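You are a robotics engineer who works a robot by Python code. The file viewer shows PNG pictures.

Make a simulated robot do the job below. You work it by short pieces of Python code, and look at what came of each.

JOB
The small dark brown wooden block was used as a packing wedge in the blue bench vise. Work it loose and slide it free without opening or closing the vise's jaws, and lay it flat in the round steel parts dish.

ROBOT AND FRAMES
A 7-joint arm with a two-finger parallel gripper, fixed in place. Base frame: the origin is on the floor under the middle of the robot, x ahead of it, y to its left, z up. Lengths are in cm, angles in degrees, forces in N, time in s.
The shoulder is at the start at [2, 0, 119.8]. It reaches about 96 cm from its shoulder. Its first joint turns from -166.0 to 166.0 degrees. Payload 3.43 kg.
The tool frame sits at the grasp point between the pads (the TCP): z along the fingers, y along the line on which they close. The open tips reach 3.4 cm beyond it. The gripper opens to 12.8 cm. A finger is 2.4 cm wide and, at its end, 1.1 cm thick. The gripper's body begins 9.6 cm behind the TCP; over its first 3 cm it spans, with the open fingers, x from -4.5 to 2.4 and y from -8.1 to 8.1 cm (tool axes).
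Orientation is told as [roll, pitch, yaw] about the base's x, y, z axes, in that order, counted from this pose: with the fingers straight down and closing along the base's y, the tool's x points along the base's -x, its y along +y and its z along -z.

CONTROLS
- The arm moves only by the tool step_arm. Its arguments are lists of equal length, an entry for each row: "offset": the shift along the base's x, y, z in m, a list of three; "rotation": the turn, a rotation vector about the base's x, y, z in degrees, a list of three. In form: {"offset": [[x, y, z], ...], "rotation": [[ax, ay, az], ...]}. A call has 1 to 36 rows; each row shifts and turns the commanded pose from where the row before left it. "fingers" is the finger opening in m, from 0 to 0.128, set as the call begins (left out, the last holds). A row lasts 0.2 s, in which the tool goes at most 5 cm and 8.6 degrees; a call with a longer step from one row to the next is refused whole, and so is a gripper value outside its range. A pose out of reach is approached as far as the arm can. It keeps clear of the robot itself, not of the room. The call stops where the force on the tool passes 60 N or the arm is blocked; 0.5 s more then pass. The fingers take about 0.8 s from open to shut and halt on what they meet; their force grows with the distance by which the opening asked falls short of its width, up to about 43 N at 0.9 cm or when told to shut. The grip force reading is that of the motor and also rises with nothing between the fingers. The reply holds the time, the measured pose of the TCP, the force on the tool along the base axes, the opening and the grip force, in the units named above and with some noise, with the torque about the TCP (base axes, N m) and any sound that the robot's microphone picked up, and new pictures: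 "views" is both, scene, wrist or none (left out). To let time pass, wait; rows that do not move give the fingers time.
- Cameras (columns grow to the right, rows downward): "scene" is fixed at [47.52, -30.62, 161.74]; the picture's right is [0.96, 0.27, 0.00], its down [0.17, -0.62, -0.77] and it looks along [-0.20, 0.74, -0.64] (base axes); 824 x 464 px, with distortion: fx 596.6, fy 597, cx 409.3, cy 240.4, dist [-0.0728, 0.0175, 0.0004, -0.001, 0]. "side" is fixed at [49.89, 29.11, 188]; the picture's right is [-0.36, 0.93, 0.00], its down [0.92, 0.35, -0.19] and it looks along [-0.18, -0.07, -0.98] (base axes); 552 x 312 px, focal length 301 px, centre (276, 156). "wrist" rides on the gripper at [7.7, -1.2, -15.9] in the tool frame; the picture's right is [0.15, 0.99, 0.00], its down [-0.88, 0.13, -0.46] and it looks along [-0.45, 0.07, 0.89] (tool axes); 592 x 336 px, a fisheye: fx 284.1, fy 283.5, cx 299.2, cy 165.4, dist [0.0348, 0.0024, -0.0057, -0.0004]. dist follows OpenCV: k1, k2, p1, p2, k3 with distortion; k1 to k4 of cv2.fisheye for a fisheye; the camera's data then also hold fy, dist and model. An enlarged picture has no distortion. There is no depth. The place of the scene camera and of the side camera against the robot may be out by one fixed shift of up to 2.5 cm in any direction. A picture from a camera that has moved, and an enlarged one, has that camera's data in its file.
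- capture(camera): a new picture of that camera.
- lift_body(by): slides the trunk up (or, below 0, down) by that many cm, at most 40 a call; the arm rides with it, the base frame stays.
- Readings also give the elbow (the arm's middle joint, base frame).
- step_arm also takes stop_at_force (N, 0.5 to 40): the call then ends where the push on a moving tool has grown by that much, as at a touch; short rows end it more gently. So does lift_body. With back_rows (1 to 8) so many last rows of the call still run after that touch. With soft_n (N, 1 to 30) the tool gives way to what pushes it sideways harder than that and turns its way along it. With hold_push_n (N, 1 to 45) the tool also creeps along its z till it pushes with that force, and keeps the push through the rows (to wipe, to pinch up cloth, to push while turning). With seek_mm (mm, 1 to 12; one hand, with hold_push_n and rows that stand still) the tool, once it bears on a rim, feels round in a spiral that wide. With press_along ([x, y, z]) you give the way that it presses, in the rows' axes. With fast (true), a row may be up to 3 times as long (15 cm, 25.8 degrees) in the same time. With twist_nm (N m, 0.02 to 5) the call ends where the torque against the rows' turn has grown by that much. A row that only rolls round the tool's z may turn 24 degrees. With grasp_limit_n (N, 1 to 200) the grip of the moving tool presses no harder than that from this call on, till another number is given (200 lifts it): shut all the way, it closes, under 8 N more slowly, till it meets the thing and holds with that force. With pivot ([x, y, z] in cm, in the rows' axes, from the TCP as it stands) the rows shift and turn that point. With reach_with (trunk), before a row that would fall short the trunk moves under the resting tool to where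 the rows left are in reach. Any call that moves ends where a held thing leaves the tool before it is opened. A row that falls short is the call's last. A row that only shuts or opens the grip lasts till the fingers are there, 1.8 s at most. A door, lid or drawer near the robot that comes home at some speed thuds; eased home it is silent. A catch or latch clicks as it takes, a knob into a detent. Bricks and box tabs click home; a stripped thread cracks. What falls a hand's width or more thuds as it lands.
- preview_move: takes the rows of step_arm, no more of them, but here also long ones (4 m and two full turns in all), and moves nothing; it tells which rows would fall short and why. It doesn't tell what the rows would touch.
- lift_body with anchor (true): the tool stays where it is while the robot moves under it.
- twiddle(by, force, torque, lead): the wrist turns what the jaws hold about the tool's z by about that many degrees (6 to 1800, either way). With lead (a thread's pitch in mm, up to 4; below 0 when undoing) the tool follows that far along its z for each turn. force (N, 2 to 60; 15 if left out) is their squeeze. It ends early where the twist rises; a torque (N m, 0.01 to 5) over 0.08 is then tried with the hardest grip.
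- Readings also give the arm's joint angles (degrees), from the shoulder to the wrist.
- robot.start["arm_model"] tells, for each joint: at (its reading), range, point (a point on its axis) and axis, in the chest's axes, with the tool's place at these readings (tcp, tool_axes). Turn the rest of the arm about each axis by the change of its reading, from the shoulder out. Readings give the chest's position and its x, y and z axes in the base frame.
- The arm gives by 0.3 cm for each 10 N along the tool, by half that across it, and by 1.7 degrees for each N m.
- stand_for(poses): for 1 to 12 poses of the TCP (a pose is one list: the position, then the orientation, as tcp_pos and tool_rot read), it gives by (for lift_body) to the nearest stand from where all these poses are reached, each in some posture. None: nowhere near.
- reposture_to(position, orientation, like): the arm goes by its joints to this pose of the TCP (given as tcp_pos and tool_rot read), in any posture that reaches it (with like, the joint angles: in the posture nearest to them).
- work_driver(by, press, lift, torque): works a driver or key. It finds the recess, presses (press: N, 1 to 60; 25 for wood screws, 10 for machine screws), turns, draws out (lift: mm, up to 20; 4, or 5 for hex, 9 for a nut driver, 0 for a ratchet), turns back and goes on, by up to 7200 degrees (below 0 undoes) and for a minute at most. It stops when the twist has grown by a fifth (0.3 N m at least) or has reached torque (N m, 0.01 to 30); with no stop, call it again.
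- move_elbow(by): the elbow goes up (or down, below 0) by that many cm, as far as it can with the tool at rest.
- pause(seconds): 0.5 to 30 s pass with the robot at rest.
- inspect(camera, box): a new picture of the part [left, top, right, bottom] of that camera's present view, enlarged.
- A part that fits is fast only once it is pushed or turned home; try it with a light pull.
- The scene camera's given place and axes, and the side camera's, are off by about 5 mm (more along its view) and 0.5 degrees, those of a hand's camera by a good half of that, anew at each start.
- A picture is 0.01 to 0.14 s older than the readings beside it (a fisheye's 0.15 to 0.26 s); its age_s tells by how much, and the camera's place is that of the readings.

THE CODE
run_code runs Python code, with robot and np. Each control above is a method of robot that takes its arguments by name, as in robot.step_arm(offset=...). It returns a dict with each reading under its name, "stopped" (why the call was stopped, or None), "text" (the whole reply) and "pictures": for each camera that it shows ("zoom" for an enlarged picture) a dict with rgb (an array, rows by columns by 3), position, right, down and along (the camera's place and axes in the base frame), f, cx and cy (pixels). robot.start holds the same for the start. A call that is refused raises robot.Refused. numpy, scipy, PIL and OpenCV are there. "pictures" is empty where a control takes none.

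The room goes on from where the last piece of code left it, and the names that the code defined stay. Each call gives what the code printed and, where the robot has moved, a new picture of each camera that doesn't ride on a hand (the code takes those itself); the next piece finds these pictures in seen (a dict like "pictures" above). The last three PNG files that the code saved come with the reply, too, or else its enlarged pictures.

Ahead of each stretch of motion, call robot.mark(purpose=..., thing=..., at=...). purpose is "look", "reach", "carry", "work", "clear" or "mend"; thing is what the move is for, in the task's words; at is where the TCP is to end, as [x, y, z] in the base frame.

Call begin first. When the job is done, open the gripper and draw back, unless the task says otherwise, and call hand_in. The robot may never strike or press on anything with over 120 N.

Request:
begin()

```text
The code runs in /workdir/runs/start0.
t: 0.0
tcp_pos: [19.79, 37.37, 124.4]
tool_rot: [0.1, 0.1, 0.0]
force: [-0.6, 0.3, 0.0]
ft_torque: [0.0, 0.03, 0.0]
finger_gap: 12.81
grip_force: 0.1
joint angles: [-61.1, 5.1, 3.7, 100.5, -0.3, 74.4, 64.9]
elbow: [5.02, 5.94, 155.61]
trunk travel left (down, up): [-26.2, 6.2]
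chest position: [-0.04, -0.04, 119.85]
chest axes: [[1.0, 0.0004, 0.0], [-0.0004, 1.0, 0.0], [0.0, 0.0, 1.0]]
at 0 s; pictures: scene, side
```

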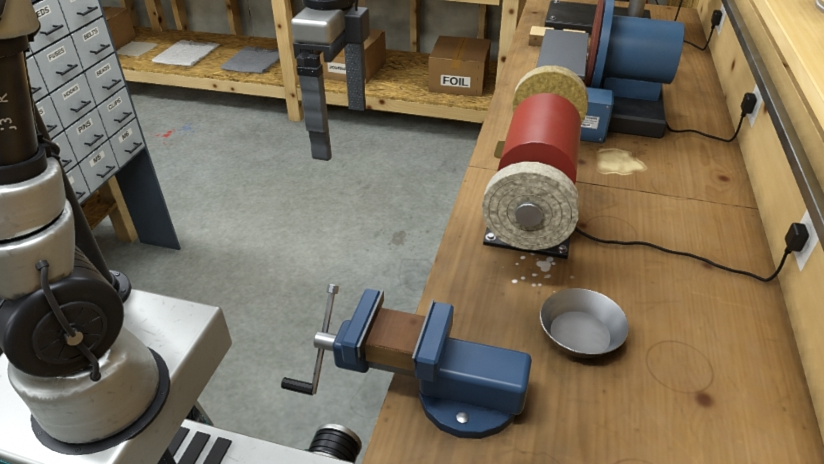

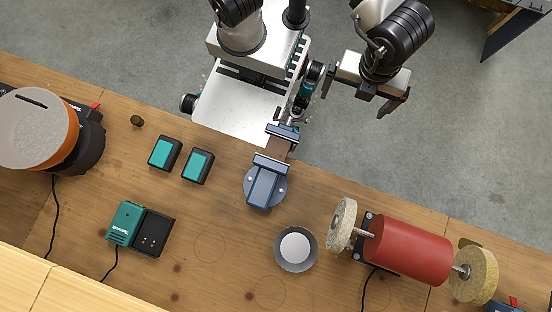

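```python
import cv2
from PIL import Image
print(robot.start.keys())
print(robot.start["arm_model"])
for k,v in robot.start["pictures"].items():
    print(k,{a:b for a,b in v.items() if a!='rgb'})
z1=robot.inspect(camera="scene",box=[310,265,490,400])
z2=robot.inspect(camera="side",box=[235,110,325,190])
w=robot.capture(camera="wrist")
for n,z in (("z1",z1),("z2",z2)):
    p=z["pictures"]["zoom"]
    print(n,p['rgb'].shape,{a:b for a,b in p.items() if a!='rgb'})
    Image.fromarray(p['rgb']).save(n+".png")
p=w["pictures"]["wrist"]
print({a:b for a,b in p.items() if a!='rgb'})
Image.fromarray(p['rgb']).save("w.png")
```

```text
dict_keys(['stopped', 'text', 't', 'tcp_pos', 'tool_rot', 'force', 'ft_torque', 'finger_gap', 'grip_force', 'joint angles', 'elbow', 'trunk travel left (down, up)', 'chest position', 'chest axes', 'pictures', 'arm_model'])
{'at': [-61.07, 5.06, 3.72, 100.53, -0.28, 74.44, 64.89], 'range': [[-164.0, 164.0], [-84.0, 118.0], [-147.0, 147.0], [2.0, 147.0], [-164.0, 164.0], [-115.0, 115.0], [-172.0, 172.0]], 'point': [[2.0, 0.0, -15.0], [2.0, 0.0, 0.0], [2.46, 0.83, 10.76], [5.06, 6.02, 35.54], [10.07, 16.66, 36.0], [19.81, 37.41, 29.61], [19.8, 37.41, 22.61]], 'axis': [[0.0, 0.0, -1.0], [-0.8752, 0.4837, 0.0], [0.0427, 0.0772, 0.9961], [-0.9046, 0.4261, 0.0057], [0.4091, 0.8721, -0.2685], [-0.9052, 0.425, 0.001], [-0.001, 0.0002, -1.0]], 'slides': [False, False, False, False, False, False, False], 'tcp': [19.79, 37.42, 4.51], 'tool_axes': [[-1.0, 0.0006, 0.001], [0.0006, 1.0, 0.0002], [-0.001, 0.0002, -1.0]]}
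scene {'position': array([ 47.52, -30.62, 161.74]), 'right': array([0.9638, 0.2665, 0.    ]), 'down': array([ 0.1709, -0.6181, -0.7673]), 'along': array([-0.2045,  0.7395, -0.6413]), 'f': 596.6, 'cx': 409.3, 'cy': 240.4, 'fy': 597.0, 'dist': array([-0.0728,  0.0175,  0.0004, -0.001 ,  0.    ]), 'model': 'radial', 'age_s': 0.021}
wrist {'position': array([ 12.08,  36.26, 140.08]), 'right': array([-0.1452,  0.9894,  0.0012]), 'down': array([0.8815, 0.1288, 0.4543]), 'along': array([ 0.4493,  0.0669, -0.8909]), 'f': 284.1, 'cx': 299.2, 'cy': 165.4, 'fy': 283.5, 'dist': array([ 0.0348,  0.0024, -0.0057, -0.0004]), 'model': 'fisheye', 'age_s': 0.164}
side {'position': array([ 49.89,  29.11, 188.  ]), 'right': array([-0.3598,  0.933 ,  0.    ]), 'down': array([ 0.9158,  0.3532, -0.191 ]), 'along': array([-0.1782, -0.0687, -0.9816]), 'f': 301.3, 'cx': 276.0, 'cy': 156.0, 'age_s': 0.021}
z1 (460, 824, 3) {'position': array([ 47.52, -30.62, 161.74]), 'right': array([0.9638, 0.2665, 0.    ]), 'down': array([ 0.1709, -0.6181, -0.7673]), 'along': array([-0.2045,  0.7395, -0.6413]), 'f': 2018.8, 'cx': 443.4, 'cy': -83.3, 'age_s': 0.021}
z2 (312, 552, 3) {'position': array([ 49.89,  29.11, 188.  ]), 'right': array([-0.3598,  0.933 ,  0.    ]), 'down': array([ 0.9158,  0.3532, -0.191 ]), 'along': array([-0.1782, -0.0687, -0.9816]), 'f': 1175.0, 'cx': 260.4, 'cy': 179.4, 'age_s': 0.021}
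{'position': array([ 12.08,  36.26, 140.08]), 'right': array([-0.1452,  0.9894,  0.0012]), 'down': array([0.8815, 0.1288, 0.4543]), 'along': array([ 0.4493,  0.0669, -0.8909]), 'f': 284.1, 'cx': 299.2, 'cy': 165.4, 'fy': 283.5, 'dist': array([ 0.0348,  0.0024, -0.0057, -0.0004]), 'model': 'fisheye', 'age_s': 0.164}
at 0 s; pictures: z1.png, z2.png, w.png
```

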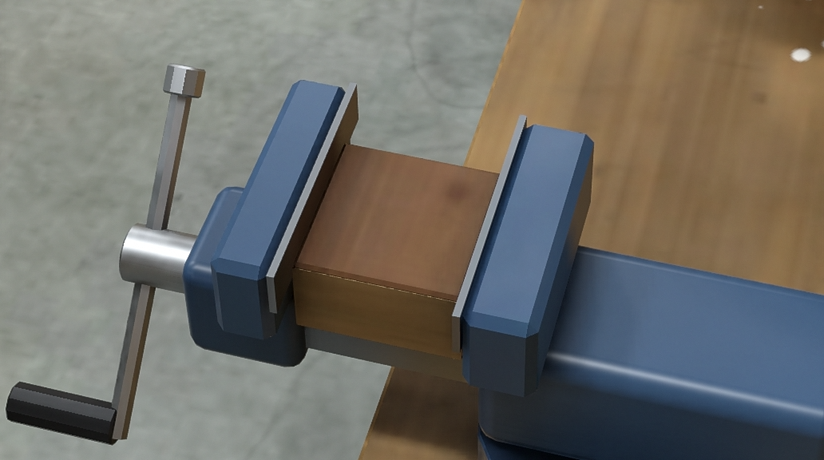

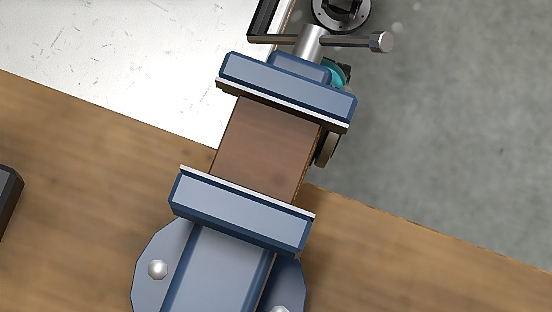

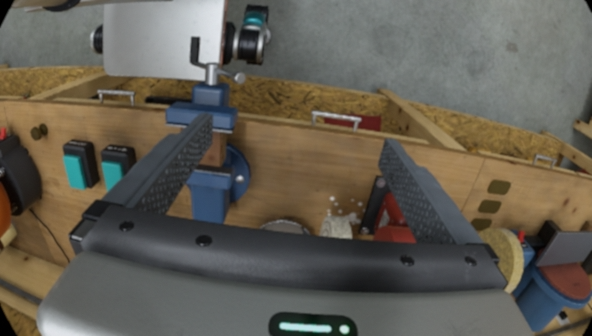

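```python
def insp(cam,box,name):
    z=robot.inspect(camera=cam,box=box)
    p=z["pictures"]["zoom"]
    Image.fromarray(p['rgb']).save(name+".png")
    print(name,p['rgb'].shape,{a:b for a,b in p.items() if a in('f','cx','cy')})
    return p
A=insp("scene",[330,290,467,367],"a")
B=insp("side",[232,122,324,174],"b")
C=insp("wrist",[160,95,280,200],"c")
```

```text
a (460, 824, 3) {'f': 3544.8, 'cx': 476.1, 'cy': -294.7}
b (312, 552, 3) {'f': 1807.6, 'cx': 264.0, 'cy': 204.0}
c (592, 592, 3) {'f': 1256.0, 'cx': 677.1, 'cy': 384.5}
at 0 s; pictures: a.png, b.png, c.png
```

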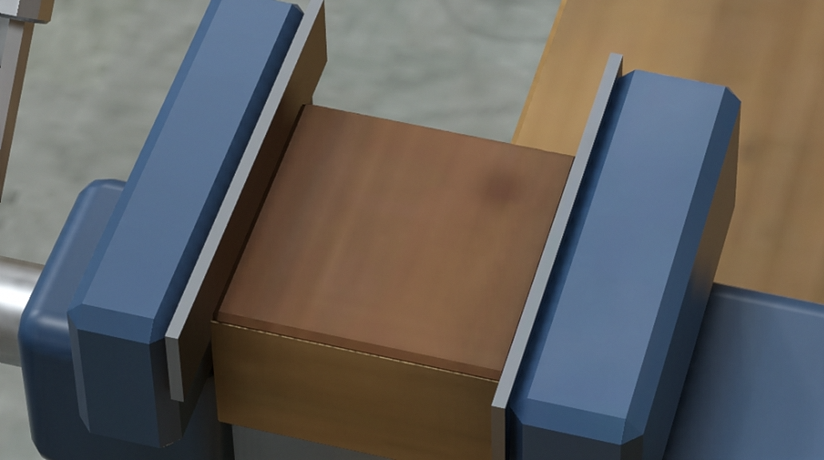

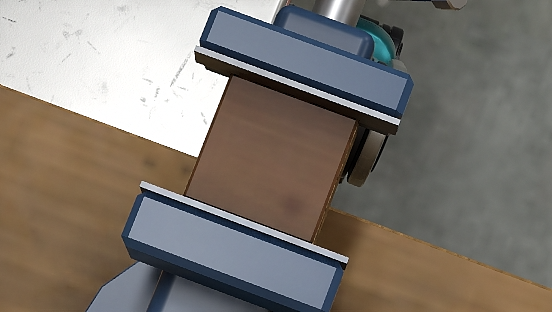

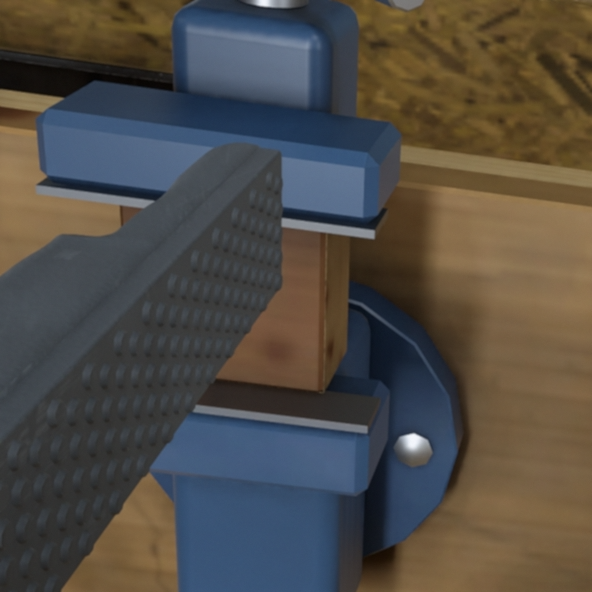

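```python
def ray(p,u,v):
    if 'dist' in p and p.get('model')=='fisheye':
        K=np.array([[p['f'],0,p['cx']],[0,p['fy'],p['cy']],[0,0,1]])
        x,y=cv2.fisheye.undistortPoints(np.array([[[u,v]]],float),K,np.array(p['dist'],float))[0,0]
    elif 'dist' in p:
        K=np.array([[p['f'],0,p['cx']],[0,p['fy'],p['cy']],[0,0,1]])
        x,y=cv2.undistortPoints(np.array([[[u,v]]],float),K,np.array(p['dist'],float))[0,0]
    else:
        x=(u-p['cx'])/p['f'];y=(v-p['cy'])/p['f']
    d=x*p['right']+y*p['down']+p['along']
    return np.array(p['position'],float),d/np.linalg.norm(d)
def tri(*obs):
    M=np.zeros((3,3));b=np.zeros(3);rs=[]
    for p,u,v in obs:
        o,d=ray(p,u,v);P=np.eye(3)-np.outer(d,d);M+=P;b+=P@o;rs.append((o,P))
    X=np.linalg.solve(M,b)
    return X.round(2),[round(float(np.linalg.norm(P@(X-o))),2) for o,P in rs]
def onz(p,u,v,z):
    o,d=ray(p,u,v);return (o+d*(z-o[2])/d[2]).round(2)
def proj(p,X):
    d=np.array(X,float)-p['position']
    c=np.array([d@p['right'],d@p['down'],d@p['along']])
    if 'dist' in p:
        K=np.array([[p['f'],0,p['cx']],[0,p['fy'],p['cy']],[0,0,1]])
        if p['model']=='fisheye':
            return cv2.fisheye.projectPoints(c.reshape(1,1,3),np.zeros(3),np.zeros(3),K,np.array(p['dist'],float))[0][0,0]
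        return cv2.projectPoints(c.reshape(1,1,3),np.zeros(3),np.zeros(3),K,np.array(p['dist'],float))[0][0,0]
    return np.array([p['cx']+p['f']*c[0]/c[2],p['cy']+p['f']*c[1]/c[2]])
print('mov plate -y',tri((A,172,337),(B,196,48)),tri((A,172,337),(B,196,48),(C,38,188)),tri((A,172,337),(C,38,188)))
print('fix plate -y',tri((A,498,407),(B,141,184)))
print('fix plate +y',tri((A,616,54),(B,347,261)),tri((A,616,54),(B,347,261),(C,372,429)),tri((A,616,54),(C,372,429)))
Z1=z1["pictures"]["zoom"]
print('mov plate +y',tri((Z1,353,84),(B,399,122)),tri((Z1,353,84),(B,399,122),(C,376,234)),tri((Z1,353,84),(C,376,234)))
print('blk -x-y',tri((A,215,319),(B,230,76)))
print('blk -x+y',tri((A,305,104),(B,357,121)))
print('blk +x+y',tri((A,574,156),(C,323,391)))
D=insp("scene",[515,280,652,365],"d")
E=insp("side",[250,222,342,276],"e")
F=insp("scene",[330,330,467,407],"f")
```

```text
mov plate -y (array([ 27.61,  16.94, 100.7 ]), [0.23, 0.23]) (array([ 27.69,  17.16, 100.52]), [0.37, 0.25, 0.4]) (array([ 27.6 ,  17.32, 100.5 ]), [0.35, 0.35])
fix plate -y (array([ 35.07,  16.97, 100.72]), [0.22, 0.22])
fix plate +y (array([ 35.05,  27.8 , 100.95]), [0.22, 0.22]) (array([ 35.09,  28.19, 100.67]), [0.34, 0.41, 0.51]) (array([ 35.  ,  28.48, 100.6 ]), [0.36, 0.36])
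mov plate +y (array([ 27.58,  27.75, 100.88]), [0.22, 0.22]) (array([ 27.63,  28.09, 100.65]), [0.36, 0.35, 0.49]) (array([ 27.54,  28.33, 100.59]), [0.37, 0.37])
blk -x-y (array([27.93, 18.87, 99.18]), [0.27, 0.27])
blk -x+y (array([27.88, 25.72, 99.31]), [0.24, 0.24])
blk +x+y (array([34.54, 26.35, 99.09]), [0.37, 0.37])
d (460, 824, 3) {'f': 3162.5, 'cx': -522.8, 'cy': -210.6}
e (312, 552, 3) {'f': 1740.7, 'cx': 160.4, 'cy': -381.3}
f (460, 824, 3) {'f': 3524.9, 'cx': 476.0, 'cy': -529.8}
at 0 s; pictures: d.png, e.png, f.png
```

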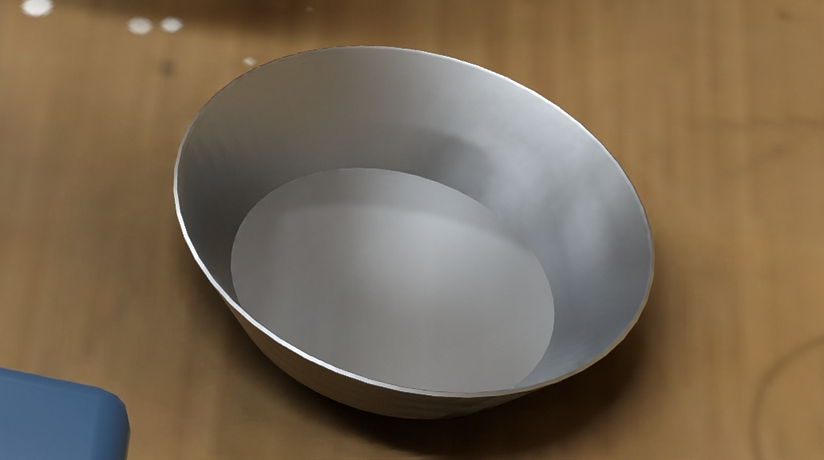

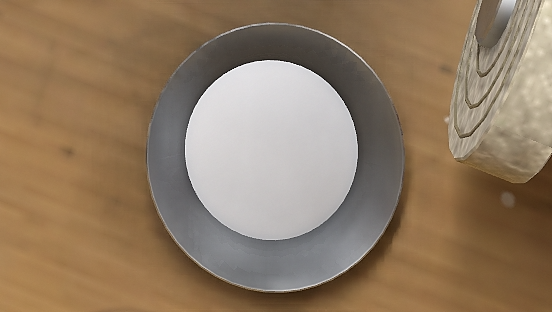

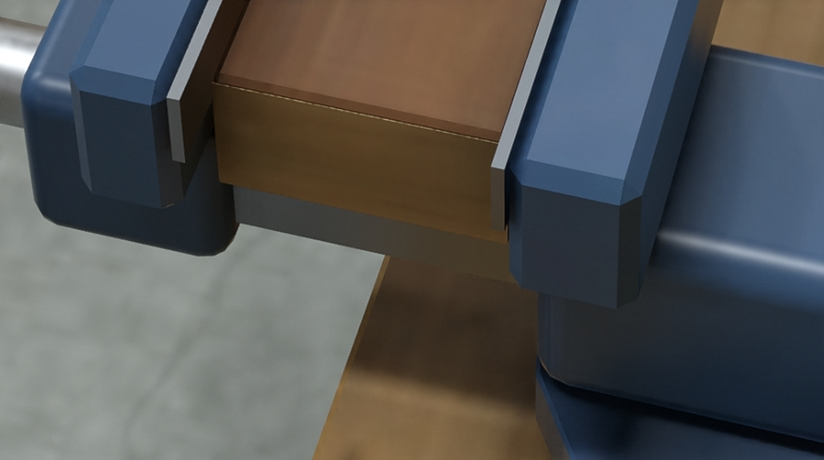

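```python
from scipy.optimize import least_squares
def fitcirc(obs,x0):
    def res(q):
        r=[]
        for p,pts in obs:
            for u,v in pts:
                o,d=ray(p,u,v);X=o+d*(q[2]-o[2])/d[2]
                r.append(np.hypot(X[0]-q[0],X[1]-q[1])-q[3])
        return r
    s=least_squares(res,x0);return s.x.round(2),np.round(s.fun,2)
print('rim',fitcirc([(D,[(174,190),(360,45),(500,75),(654,262),(600,358),(450,396),(300,352),(215,286),(230,85)]),(E,[(146,155),(275,22),(404,158),(277,292),(185,64),(368,66)])],[58,36,92,7]))
print('bottom',fitcirc([(D,[(231,262),(360,168),(554,315),(480,204),(270,192),(520,383)]),(E,[(185,150),(271,60),(358,150),(271,240)])],[58,36,88,5]))
for z in np.arange(94,97,0.5): print(z,proj(F,[27.93,18.87,z]))
print(proj(F,[27.93,18.87,99.18]))
G=insp("scene",[255,80,392,170],"g")
H=insp("side",[310,45,420,125],"h")
```

```text
rim (array([57.26, 38.55, 91.83,  6.91]), array([ 0.11,  0.13,  0.06, -0.03, -0.03,  0.06,  0.05,  0.13,  0.02,
        0.01, -0.05, -0.13,  0.01, -0.19, -0.16]))
bottom (array([57.25, 38.52, 88.64,  4.77]), array([ 0.07,  0.03, -0.05, -0.03,  0.06,  0.02,  0.01, -0.1 , -0.06,
        0.05]))
94.0 [237.28605112 226.76939396]
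94.5 [236.37182469 213.51488673]
95.0 [235.45056874 200.158465  ]
95.5 [234.52220187 186.69894879]
96.0 [233.58664143 173.13513984]
96.5 [232.64380349 159.46582124]
[227.4625221   84.34730623]
g (460, 824, 3) {'f': 2999.2, 'cx': 846.7, 'cy': 813.8}
h (312, 552, 3) {'f': 1175.0, 'cx': -71.1, 'cy': 432.9}
at 0 s; pictures: g.png, h.png
```

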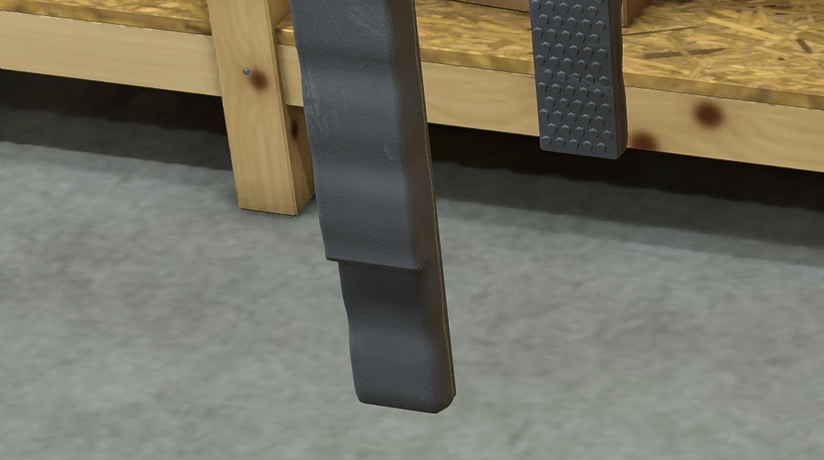

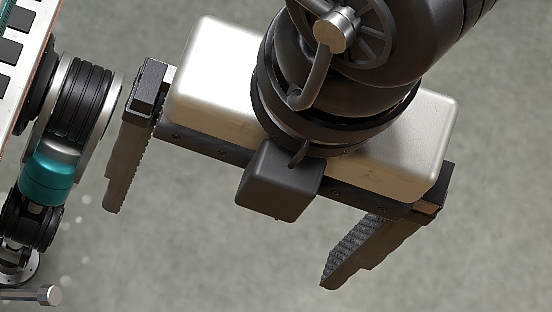

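```python
t=np.array(robot.start['tcp_pos'])
for nm,p in(('G',G),('H',H)):
    for sy in(-1,1):
        for sx in(-1,1):
            print(nm,sx,sy,proj(p,t+[sx*1.2,sy*6.4,-3.4]).round(1))
print(proj(H,[12.08,36.26,140.08]))
W0=w['pictures']['wrist']
for sy in(-1,1):
    for sx in(-1,1):
        print(sx,sy,proj(W0,t+[sx*1.2,sy*6.4,-3.4]).round(1),proj(C,t+[sx*1.2,sy*6.4,-3.4]).round(1))
I=insp("scene",[230,0,430,170],"i")
J=insp("side",[190,0,440,140],"j")
```

```text
G -1 -1 [403.4 359.5]
G 1 -1 [490.5 372.5]
G -1 1 [569.1 136.3]
G 1 1 [647.7 146.7]
H -1 -1 [143.3 181.9]
H 1 -1 [130.3 216.9]
H -1 1 [345.5 254.3]
H 1 1 [333.6 290.2]
[375.99010592 -73.14010141]
-1 -1 [212.5 115. ] [279.  152.8]
1 -1 [211.8 145.5] [278.6 293.5]
-1 1 [386.3 139. ] [1074.5  263.8]
1 1 [378.1 167.4] [1034.2  393.5]
i (460, 824, 3) {'f': 1575.7, 'cx': 624.8, 'cy': 645.8}
j (312, 552, 3) {'f': 665.2, 'cx': 189.9, 'cy': 344.4}
at 0 s; pictures: i.png, j.png
```

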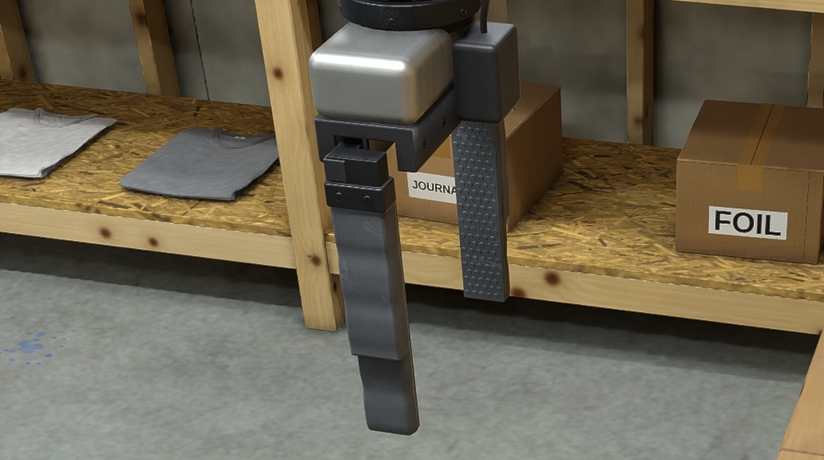

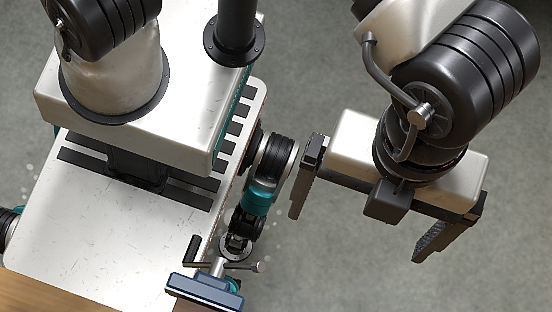

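```python
print(tri((G,619,159),(H,320,285)), t+[1.2,6.4,-3.4])
print(tri((G,455,398),(H,117,213)), t+[1.2,-6.4,-3.4])
S0=robot.start['pictures']['scene'];D0=robot.start['pictures']['side']
K=insp("scene",[460,140,640,370],"k")
L=insp("side",[260,180,400,285],"l")
print(tri((S0,528,215),(D0,328,229)))
r=robot.preview_move(offset=[[0.117,-0.142,-0.16],[0,0,-0.085],[0,0,0.09],[0.263,0.161,0],[0,0,-0.165]],rotation=[[0,0,0]]*5)
print(r['text'])
```

```text
(array([ 20.64,  42.93, 120.87]), [0.25, 0.25]) [ 20.99  43.77 121.  ]
(array([ 20.57,  30.11, 120.56]), [0.26, 0.26]) [ 20.99  30.97 121.  ]
k (460, 824, 3) {'f': 1176.8, 'cx': 130.8, 'cy': 200.7}
l (312, 552, 3) {'f': 895.2, 'cx': 115.5, 'cy': -71.3}
(array([ 47.11,  43.13, 106.94]), [1.33, 1.33])
every row is in reach
at 0 s; pictures: scene, side, k.png, l.png
```

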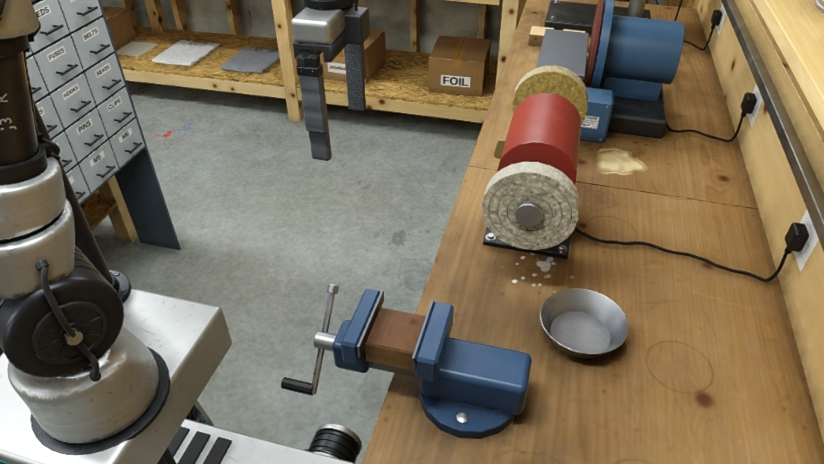

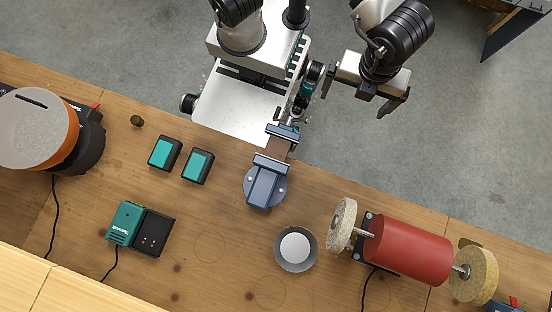

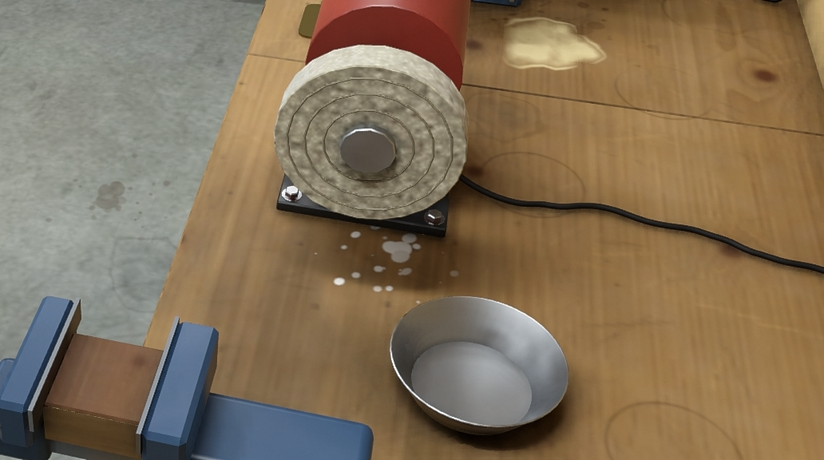

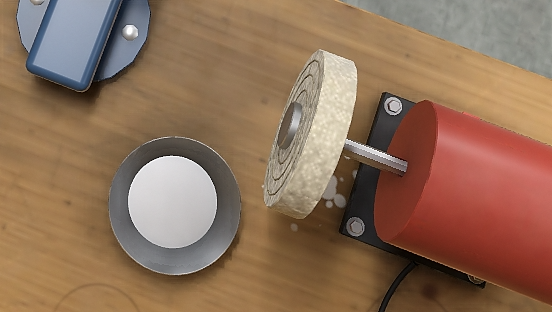

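```python
sh=np.array([0.4,0.85,0.3])
print('nut',tri((K,367,150),(L,287,124)))
print('wheel +x',onz(L,268,206,105.5),onz(L,303,218,105.5),'-x',onz(L,321,49,105.5))
from scipy.spatial.transform import Rotation as R
cmd=np.array(robot.start['tcp_pos'],float)
def show(r):
    print({k:r[k] for k in('stopped','t','tcp_pos','tool_rot','force','ft_torque','finger_gap','grip_force')})
def ease(n):
    s=np.linspace(0,1,n+1);return s*s*(3-2*s)
def bez(P,s):
    P=[np.array(p,float) for p in P]
    from math import comb
    n=len(P)-1
    return sum(comb(n,i)*np.outer((1-s)**(n-i)*s**i,P[i]) for i in range(n+1))
goal=np.array([31.7,23.15,107.5])
robot.mark(purpose="reach",thing="small dark brown wooden block",at=[31.7,23.15,100.1])
pts=bez([cmd,[31.7,23.15,119],goal],ease(12))
r=robot.step_arm(offset=(np.diff(pts,axis=0)/100).tolist(),rotation=[[0,0,0]]*12,fingers=0.095,views="wrist")
show(r);cmd=goal
W1=robot.capture(camera="wrist")['pictures']['wrist']
Image.fromarray(W1['rgb']).save('w1.png')
M=insp("wrist",[215,50,395,200],"m")
```

```text
nut (array([ 45.98,  44.05, 106.32]), [0.13, 0.13])
wheel +x [ 53.39  44.94 105.5 ] [ 53.24  48.16 105.5 ] -x [ 38.61  44.91 105.5 ]
{'stopped': None, 't': 2.9, 'tcp_pos': [31.71, 23.21, 107.44], 'tool_rot': [0.1, 0.1, 0.0], 'force': [-0.1, 0.0, -0.3], 'ft_torque': [0.0, -0.05, 0.01], 'finger_gap': 9.51, 'grip_force': 0.0}
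m (592, 592, 3) {'f': 859.3, 'cx': 275.5, 'cy': 432.3}
at 3 s; pictures: scene, side, w1.png, m.png
```

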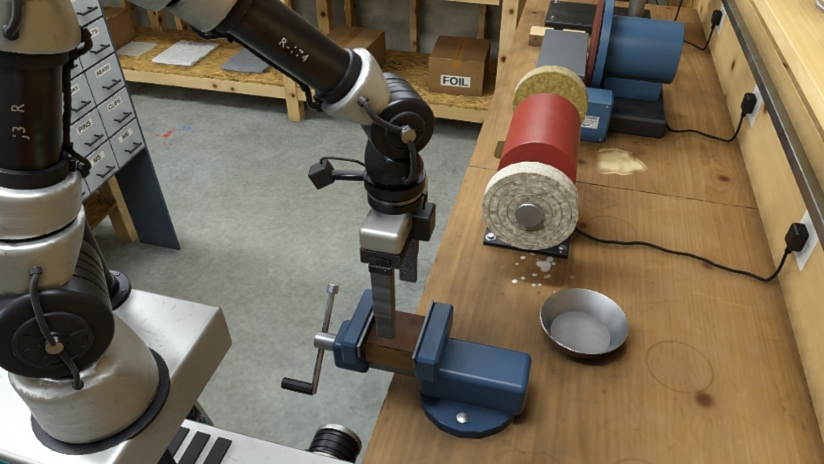

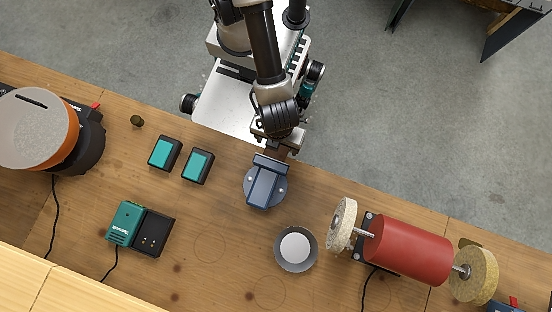

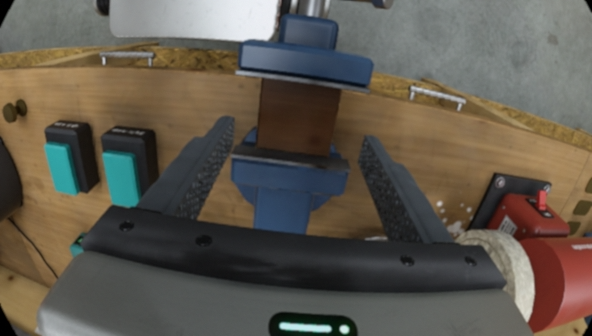

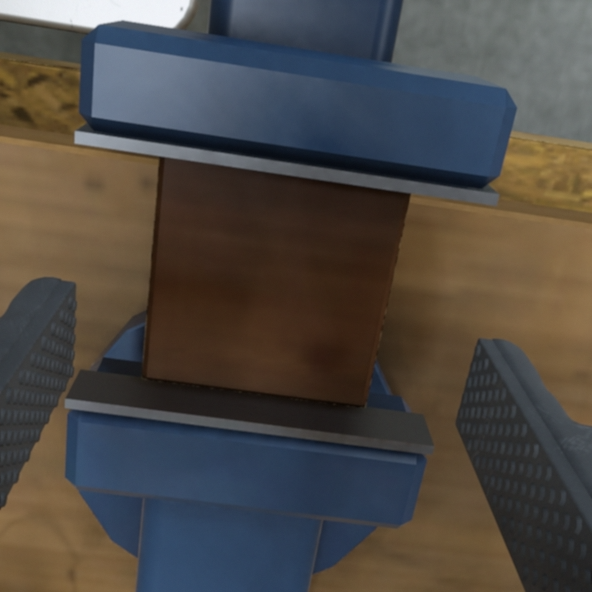

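```python
print('mov -y',tri((M,75,137),(C,38,188)))
print('mov +y',tri((M,498,199),(C,376,234)))
print('fix +y',tri((M,433,450),(C,372,429)))
print('blk +x+y',tri((M,366,405),(C,324,391)))
for z in(99.2,99.5):
    print([onz(M,u,v,z) for u,v in[(160,158),(410,195),(142,377),(366,406)]])
print([onz(M,u,v,101.0) for u,v in[(75,143),(498,205),(66,399),(433,446)]])
t=np.array(r['tcp_pos'])
print([onz(M,u,v,t[2]-3.4)-t for u,v in[(76,283),(73,372),(478,339),(457,425)]])
```

```text
mov -y (array([ 27.97,  17.51, 100.49]), [0.06, 0.06])
mov +y (array([ 27.91,  28.51, 100.57]), [0.02, 0.02])
fix +y (array([ 35.51,  28.6 , 100.36]), [0.01, 0.01])
blk +x+y (array([34.92, 26.54, 99.06]), [0.01, 0.01])
[array([28.44, 19.58, 99.2 ]), array([28.41, 26.48, 99.2 ]), array([34.94, 19.6 , 99.2 ]), array([34.9 , 26.52, 99.2 ])]
[array([28.39, 19.61, 99.5 ]), array([28.36, 26.43, 99.5 ]), array([34.81, 19.63, 99.5 ]), array([34.76, 26.47, 99.5 ])]
[array([ 28.07,  17.66, 101.  ]), array([ 28.01,  28.44, 101.  ]), array([ 35.13,  17.69, 101.  ]), array([ 35.07,  28.39, 101.  ])]
[array([-1.08, -4.79, -3.4 ]), array([ 1.16, -4.77, -3.4 ]), array([-1.11,  4.72, -3.4 ]), array([ 1.19,  4.78, -3.4 ])]
at 3 s; pictures: none, as the robot has not moved
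```

```python
goal=np.array([31.55,23.03,99.85])
robot.mark(purpose="reach",thing="small dark brown wooden block",at=goal.tolist())
pts=bez([cmd,goal],ease(7))
r=robot.step_arm(offset=(np.diff(pts,axis=0)/100).tolist(),rotation=[[0,0,0]]*7);show(r);cmd=goal
r=robot.step_arm(offset=[[0,0,0]]*3,rotation=[[0,0,0]]*3,fingers=0.0);show(r)
N=insp("scene",[330,290,467,400],"n")
O=insp("wrist",[215,70,395,240],"o")
```

```text
{'stopped': None, 't': 4.8, 'tcp_pos': [31.58, 23.08, 99.86], 'tool_rot': [0.1, 0.1, 0.0], 'force': [0.6, 0.1, 0.0], 'ft_torque': [0.0, 0.02, 0.03], 'finger_gap': 9.51, 'grip_force': 0.0}
{'stopped': None, 't': 5.9, 'tcp_pos': [31.57, 23.07, 99.85], 'tool_rot': [0.1, 0.1, 0.0], 'force': [0.0, 0.0, -0.5], 'ft_torque': [0.01, 0.01, 0.01], 'finger_gap': 6.92, 'grip_force': 42.9}
n (460, 824, 3) {'f': 2476.1, 'cx': 456.7, 'cy': -205.9}
o (592, 592, 3) {'f': 874.1, 'cx': 275.5, 'cy': 331.9}
at 6 s; pictures: scene, side, n.png, o.png
```

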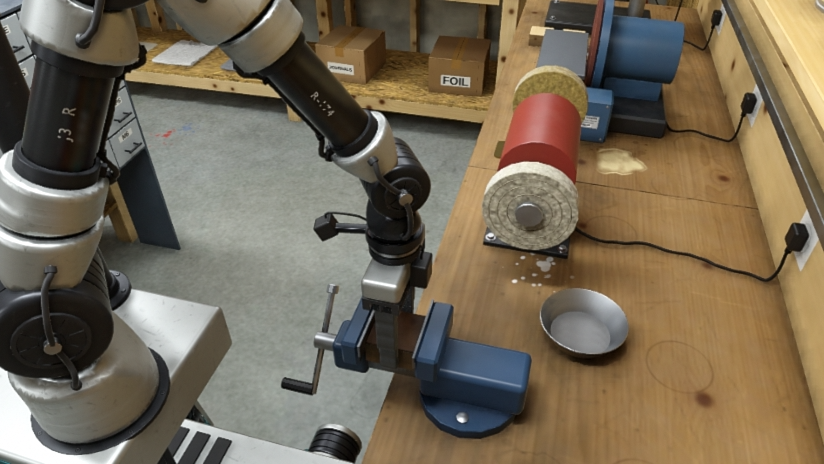

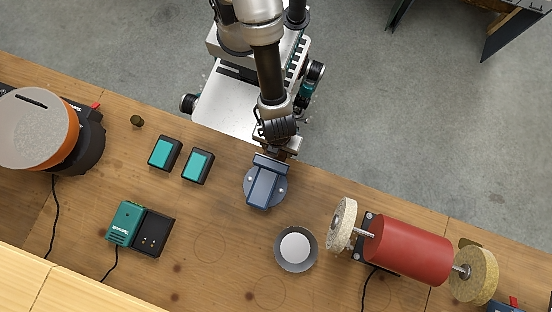

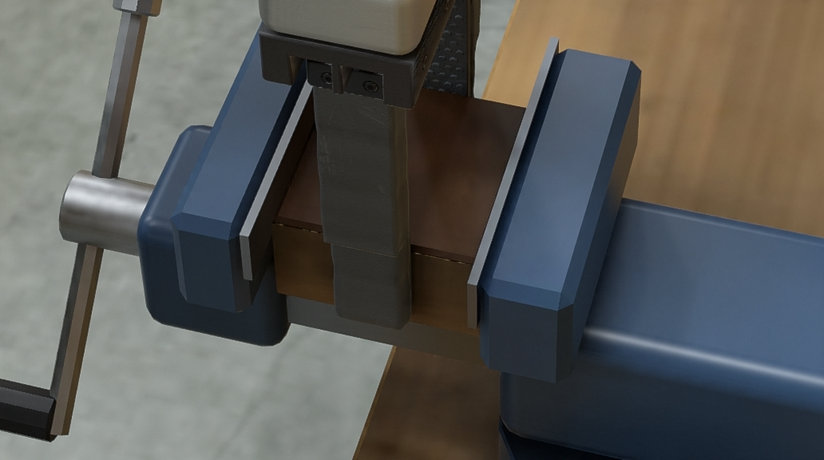

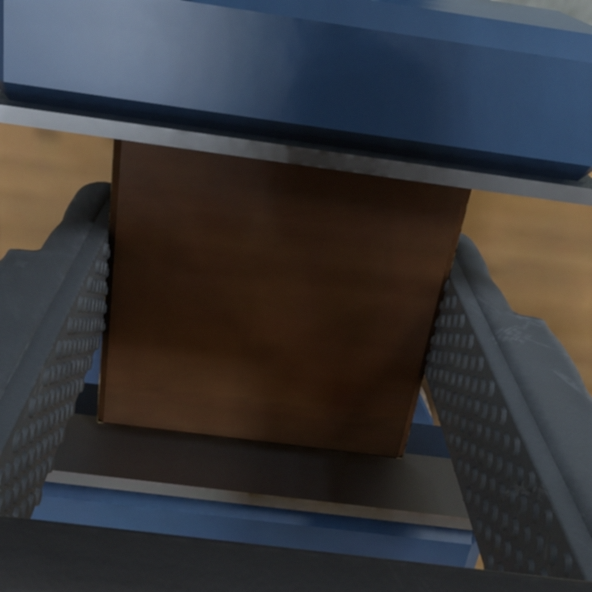

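```python
robot.mark(purpose="work",thing="small dark brown wooden block",at=[31.55,23.03,107.5])
r=robot.step_arm(offset=[[0,0,0.0015]]*8,rotation=[[0,0,0]]*8,stop_at_force=22);print(r['text'])
N=insp("scene",[330,290,467,400],"n")
O1=insp("wrist",[215,70,395,240],"o")
```

```text
t: 8.0
tcp_pos: [31.51, 23.03, 100.95]
tool_rot: [0.1, 0.1, 0.0]
force: [-0.6, -0.7, -1.3]
ft_torque: [0.0, 0.02, 0.01]
finger_gap: 6.92
grip_force: 42.4
joint angles: [-43.4, 18.4, -6.0, 127.2, 3.4, 34.6, 34.8]
elbow: [13.02, 10.07, 152.77]
joints allow a turn about the tool's z of: [190.0, -270.0]
trunk travel left (down, up): [-26.2, 6.2]
chest position: [-0.04, -0.04, 119.85]
chest axes: [[1.0, 0.0, 0.0], [0.0, 1.0, 0.0], [0.0, 0.0, 1.0]]
n (460, 824, 3) {'f': 2476.1, 'cx': 456.7, 'cy': -205.9}
o (592, 592, 3) {'f': 874.1, 'cx': 275.5, 'cy': 331.9}
at 8 s; pictures: scene, side, n.png, o.png
```

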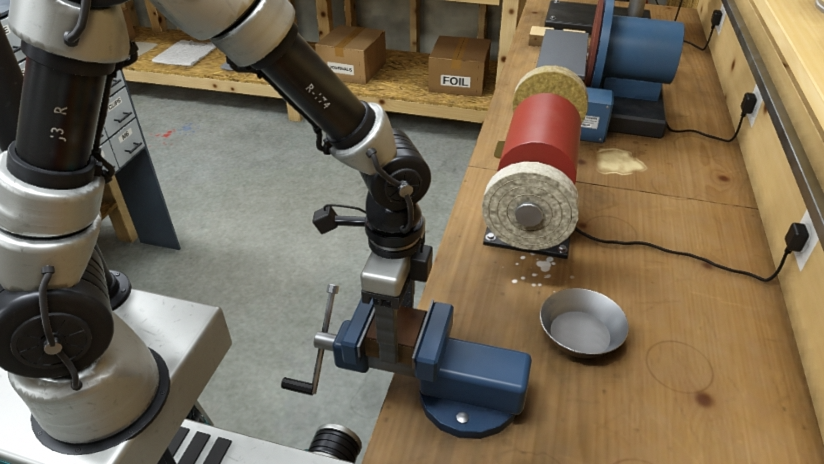

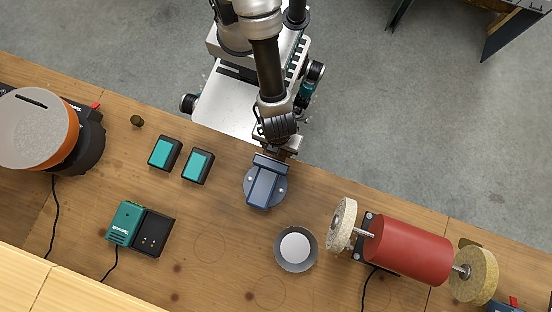

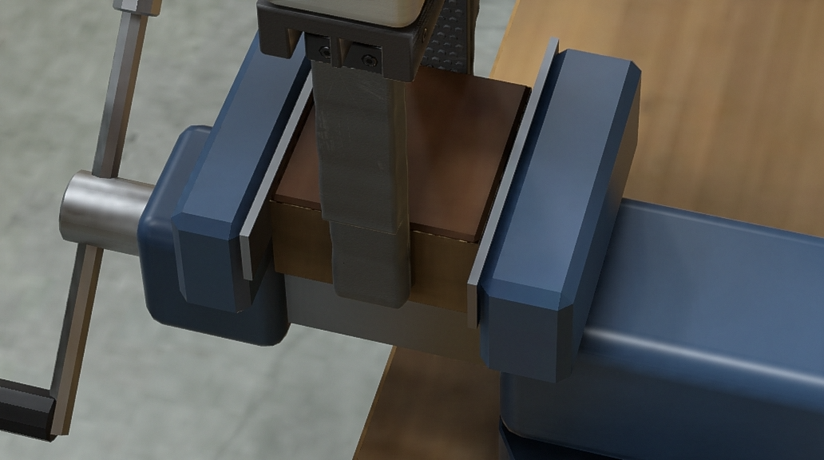

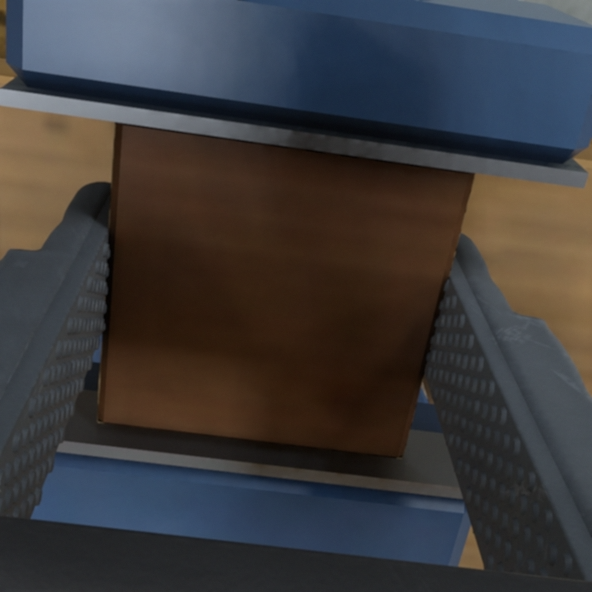

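```python
cmd=cmd+[0,0,1.2]
goal=np.array([31.55,23.03,107.0])
robot.mark(purpose="work",thing="small dark brown wooden block",at=goal.tolist())
n=12
r=robot.step_arm(offset=[((goal-cmd)/100/n).tolist()]*n,rotation=[[0,0,0]]*n,stop_at_force=22);print(r['text'])
N=insp("scene",[320,260,480,400],"n")
O2=insp("wrist",[215,60,395,240],"o")
```

```text
t: 10.9
tcp_pos: [31.55, 23.03, 107.02]
tool_rot: [0.1, 0.1, 0.0]
force: [0.9, 1.0, -0.9]
ft_torque: [0.0, 0.0, 0.03]
finger_gap: 6.92
grip_force: 43.0
joint angles: [-43.8, 10.9, -6.4, 124.5, 1.8, 44.7, 36.3]
elbow: [9.62, 6.6, 154.31]
joints allow a turn about the tool's z of: [140.0, -220.0]
trunk travel left (down, up): [-26.2, 6.2]
chest position: [-0.04, -0.04, 119.85]
chest axes: [[1.0, 0.0, 0.0], [0.0, 1.0, 0.0], [0.0, 0.0, 1.0]]
n (460, 824, 3) {'f': 1947.3, 'cx': 442.3, 'cy': -64.1}
o (592, 592, 3) {'f': 866.6, 'cx': 275.5, 'cy': 349.5}
at 11 s; pictures: scene, side, n.png, o.png
```

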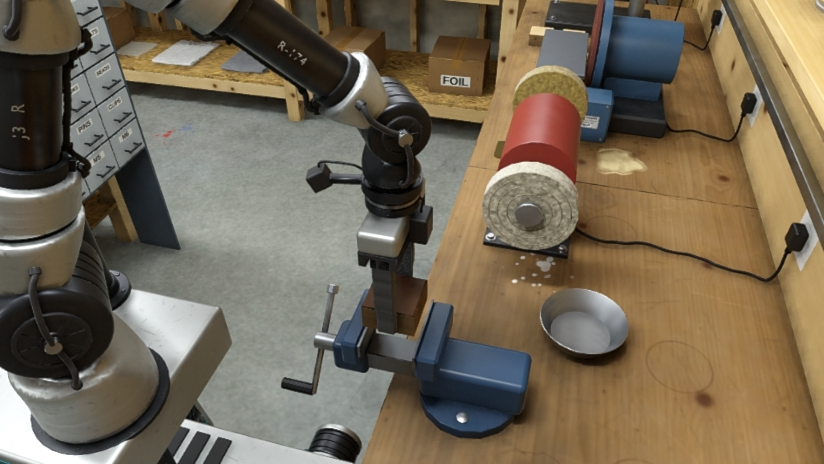

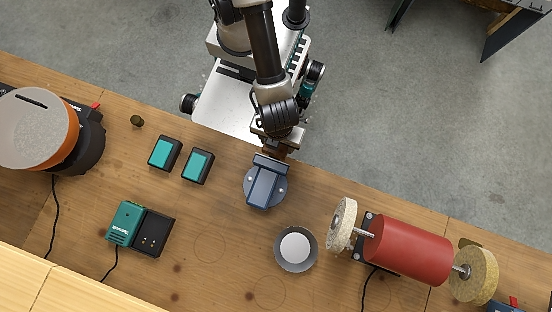

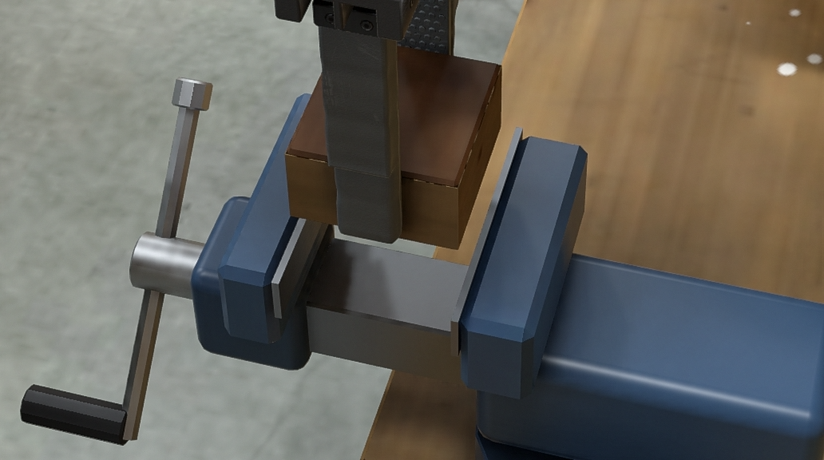

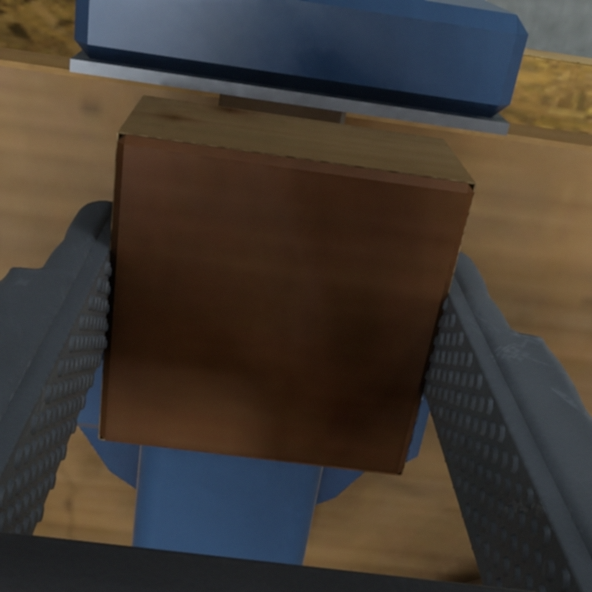

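```python
cmd=goal
t=np.array(r['tcp_pos'])
cs=np.array([onz(O2,u,v,t[2]-0.8)-t for u,v in[(118,134),(475,184),(100,438),(403,474)]]);print(cs,cs.mean(0))
goal=np.array([57.65,39.3,98.5])
n=18;s=ease(n)
pts=bez([cmd,[46,23.5,110],[57.65,33,109],goal],s)
off=(np.diff(pts,axis=0)/100).tolist();rot=[[0,0,-18*d] for d in np.diff(s)]
print(pts.round(1),np.linalg.norm(off,axis=1).max())
pv=robot.preview_move(offset=off+[[0,0,-0.065]],rotation=rot+[[0,0,0]]);print(pv['text'])
if 'every row is in reach' in pv['text']:
    robot.mark(purpose="carry",thing="small dark brown wooden block to the round steel parts dish",at=[57.65,39.3,92.7])
    r=robot.step_arm(offset=off,rotation=rot);print(r['text']);cmd=goal
    P=insp("scene",[505,255,665,370],"p")
    Q=insp("wrist",[185,40,425,250],"q")
    U=insp("side",[250,205,360,290],"u")
```

```text
[[-3.57 -3.58 -0.8 ]
 [-3.61  3.42 -0.8 ]
 [ 3.38 -3.54 -0.8 ]
 [ 3.35  3.48 -0.8 ]] [-0.1125 -0.055  -0.8   ]
[[ 31.6  23.  107. ]
 [ 31.9  23.  107.1]
 [ 33.   23.1 107.3]
 [ 34.7  23.3 107.6]
 [ 36.9  23.6 107.9]
 [ 39.4  24.2 108.2]
 [ 42.1  25.  108.4]
 [ 44.8  26.1 108.5]
 [ 47.5  27.4 108.3]
 [ 50.   29.  107.8]
 [ 52.2  30.6 107.1]
 [ 54.   32.3 106.1]
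 [ 55.5  34.  104.8]
 [ 56.5  35.5 103.5]
 [ 57.1  36.8 102. ]
 [ 57.5  37.9 100.7]
 [ 57.6  38.6  99.5]
 [ 57.6  39.1  98.8]
 [ 57.6  39.3  98.5]] 0.03013188055222312
every row is in reach
t: 14.8
tcp_pos: [57.53, 39.17, 98.52]
tool_rot: [0.2, 0.1, -17.9]
force: [-0.9, 0.1, -0.2]
ft_torque: [0.03, -0.02, -0.01]
finger_gap: 6.92
grip_force: 43.0
joint angles: [-39.2, 64.1, -10.3, 46.8, 9.9, 69.7, 49.1]
elbow: [28.82, 20.77, 132.28]
joints allow a turn about the tool's z of: [130.0, -240.0]
trunk travel left (down, up): [-26.2, 6.2]
chest position: [-0.02, -0.03, 119.9]
chest axes: [[1.0, 0.0, -0.0002], [0.0, 1.0, -0.0001], [0.0002, 0.0001, 1.0]]
p (460, 824, 3) {'f': 2342.9, 'cx': -287.5, 'cy': -57.4}
q (592, 592, 3) {'f': 620.9, 'cx': 279.7, 'cy': 350.3}
u (312, 552, 3) {'f': 1105.8, 'cx': 169.6, 'cy': -179.9}
at 15 s; pictures: scene, side, p.png, q.png, u.png
```

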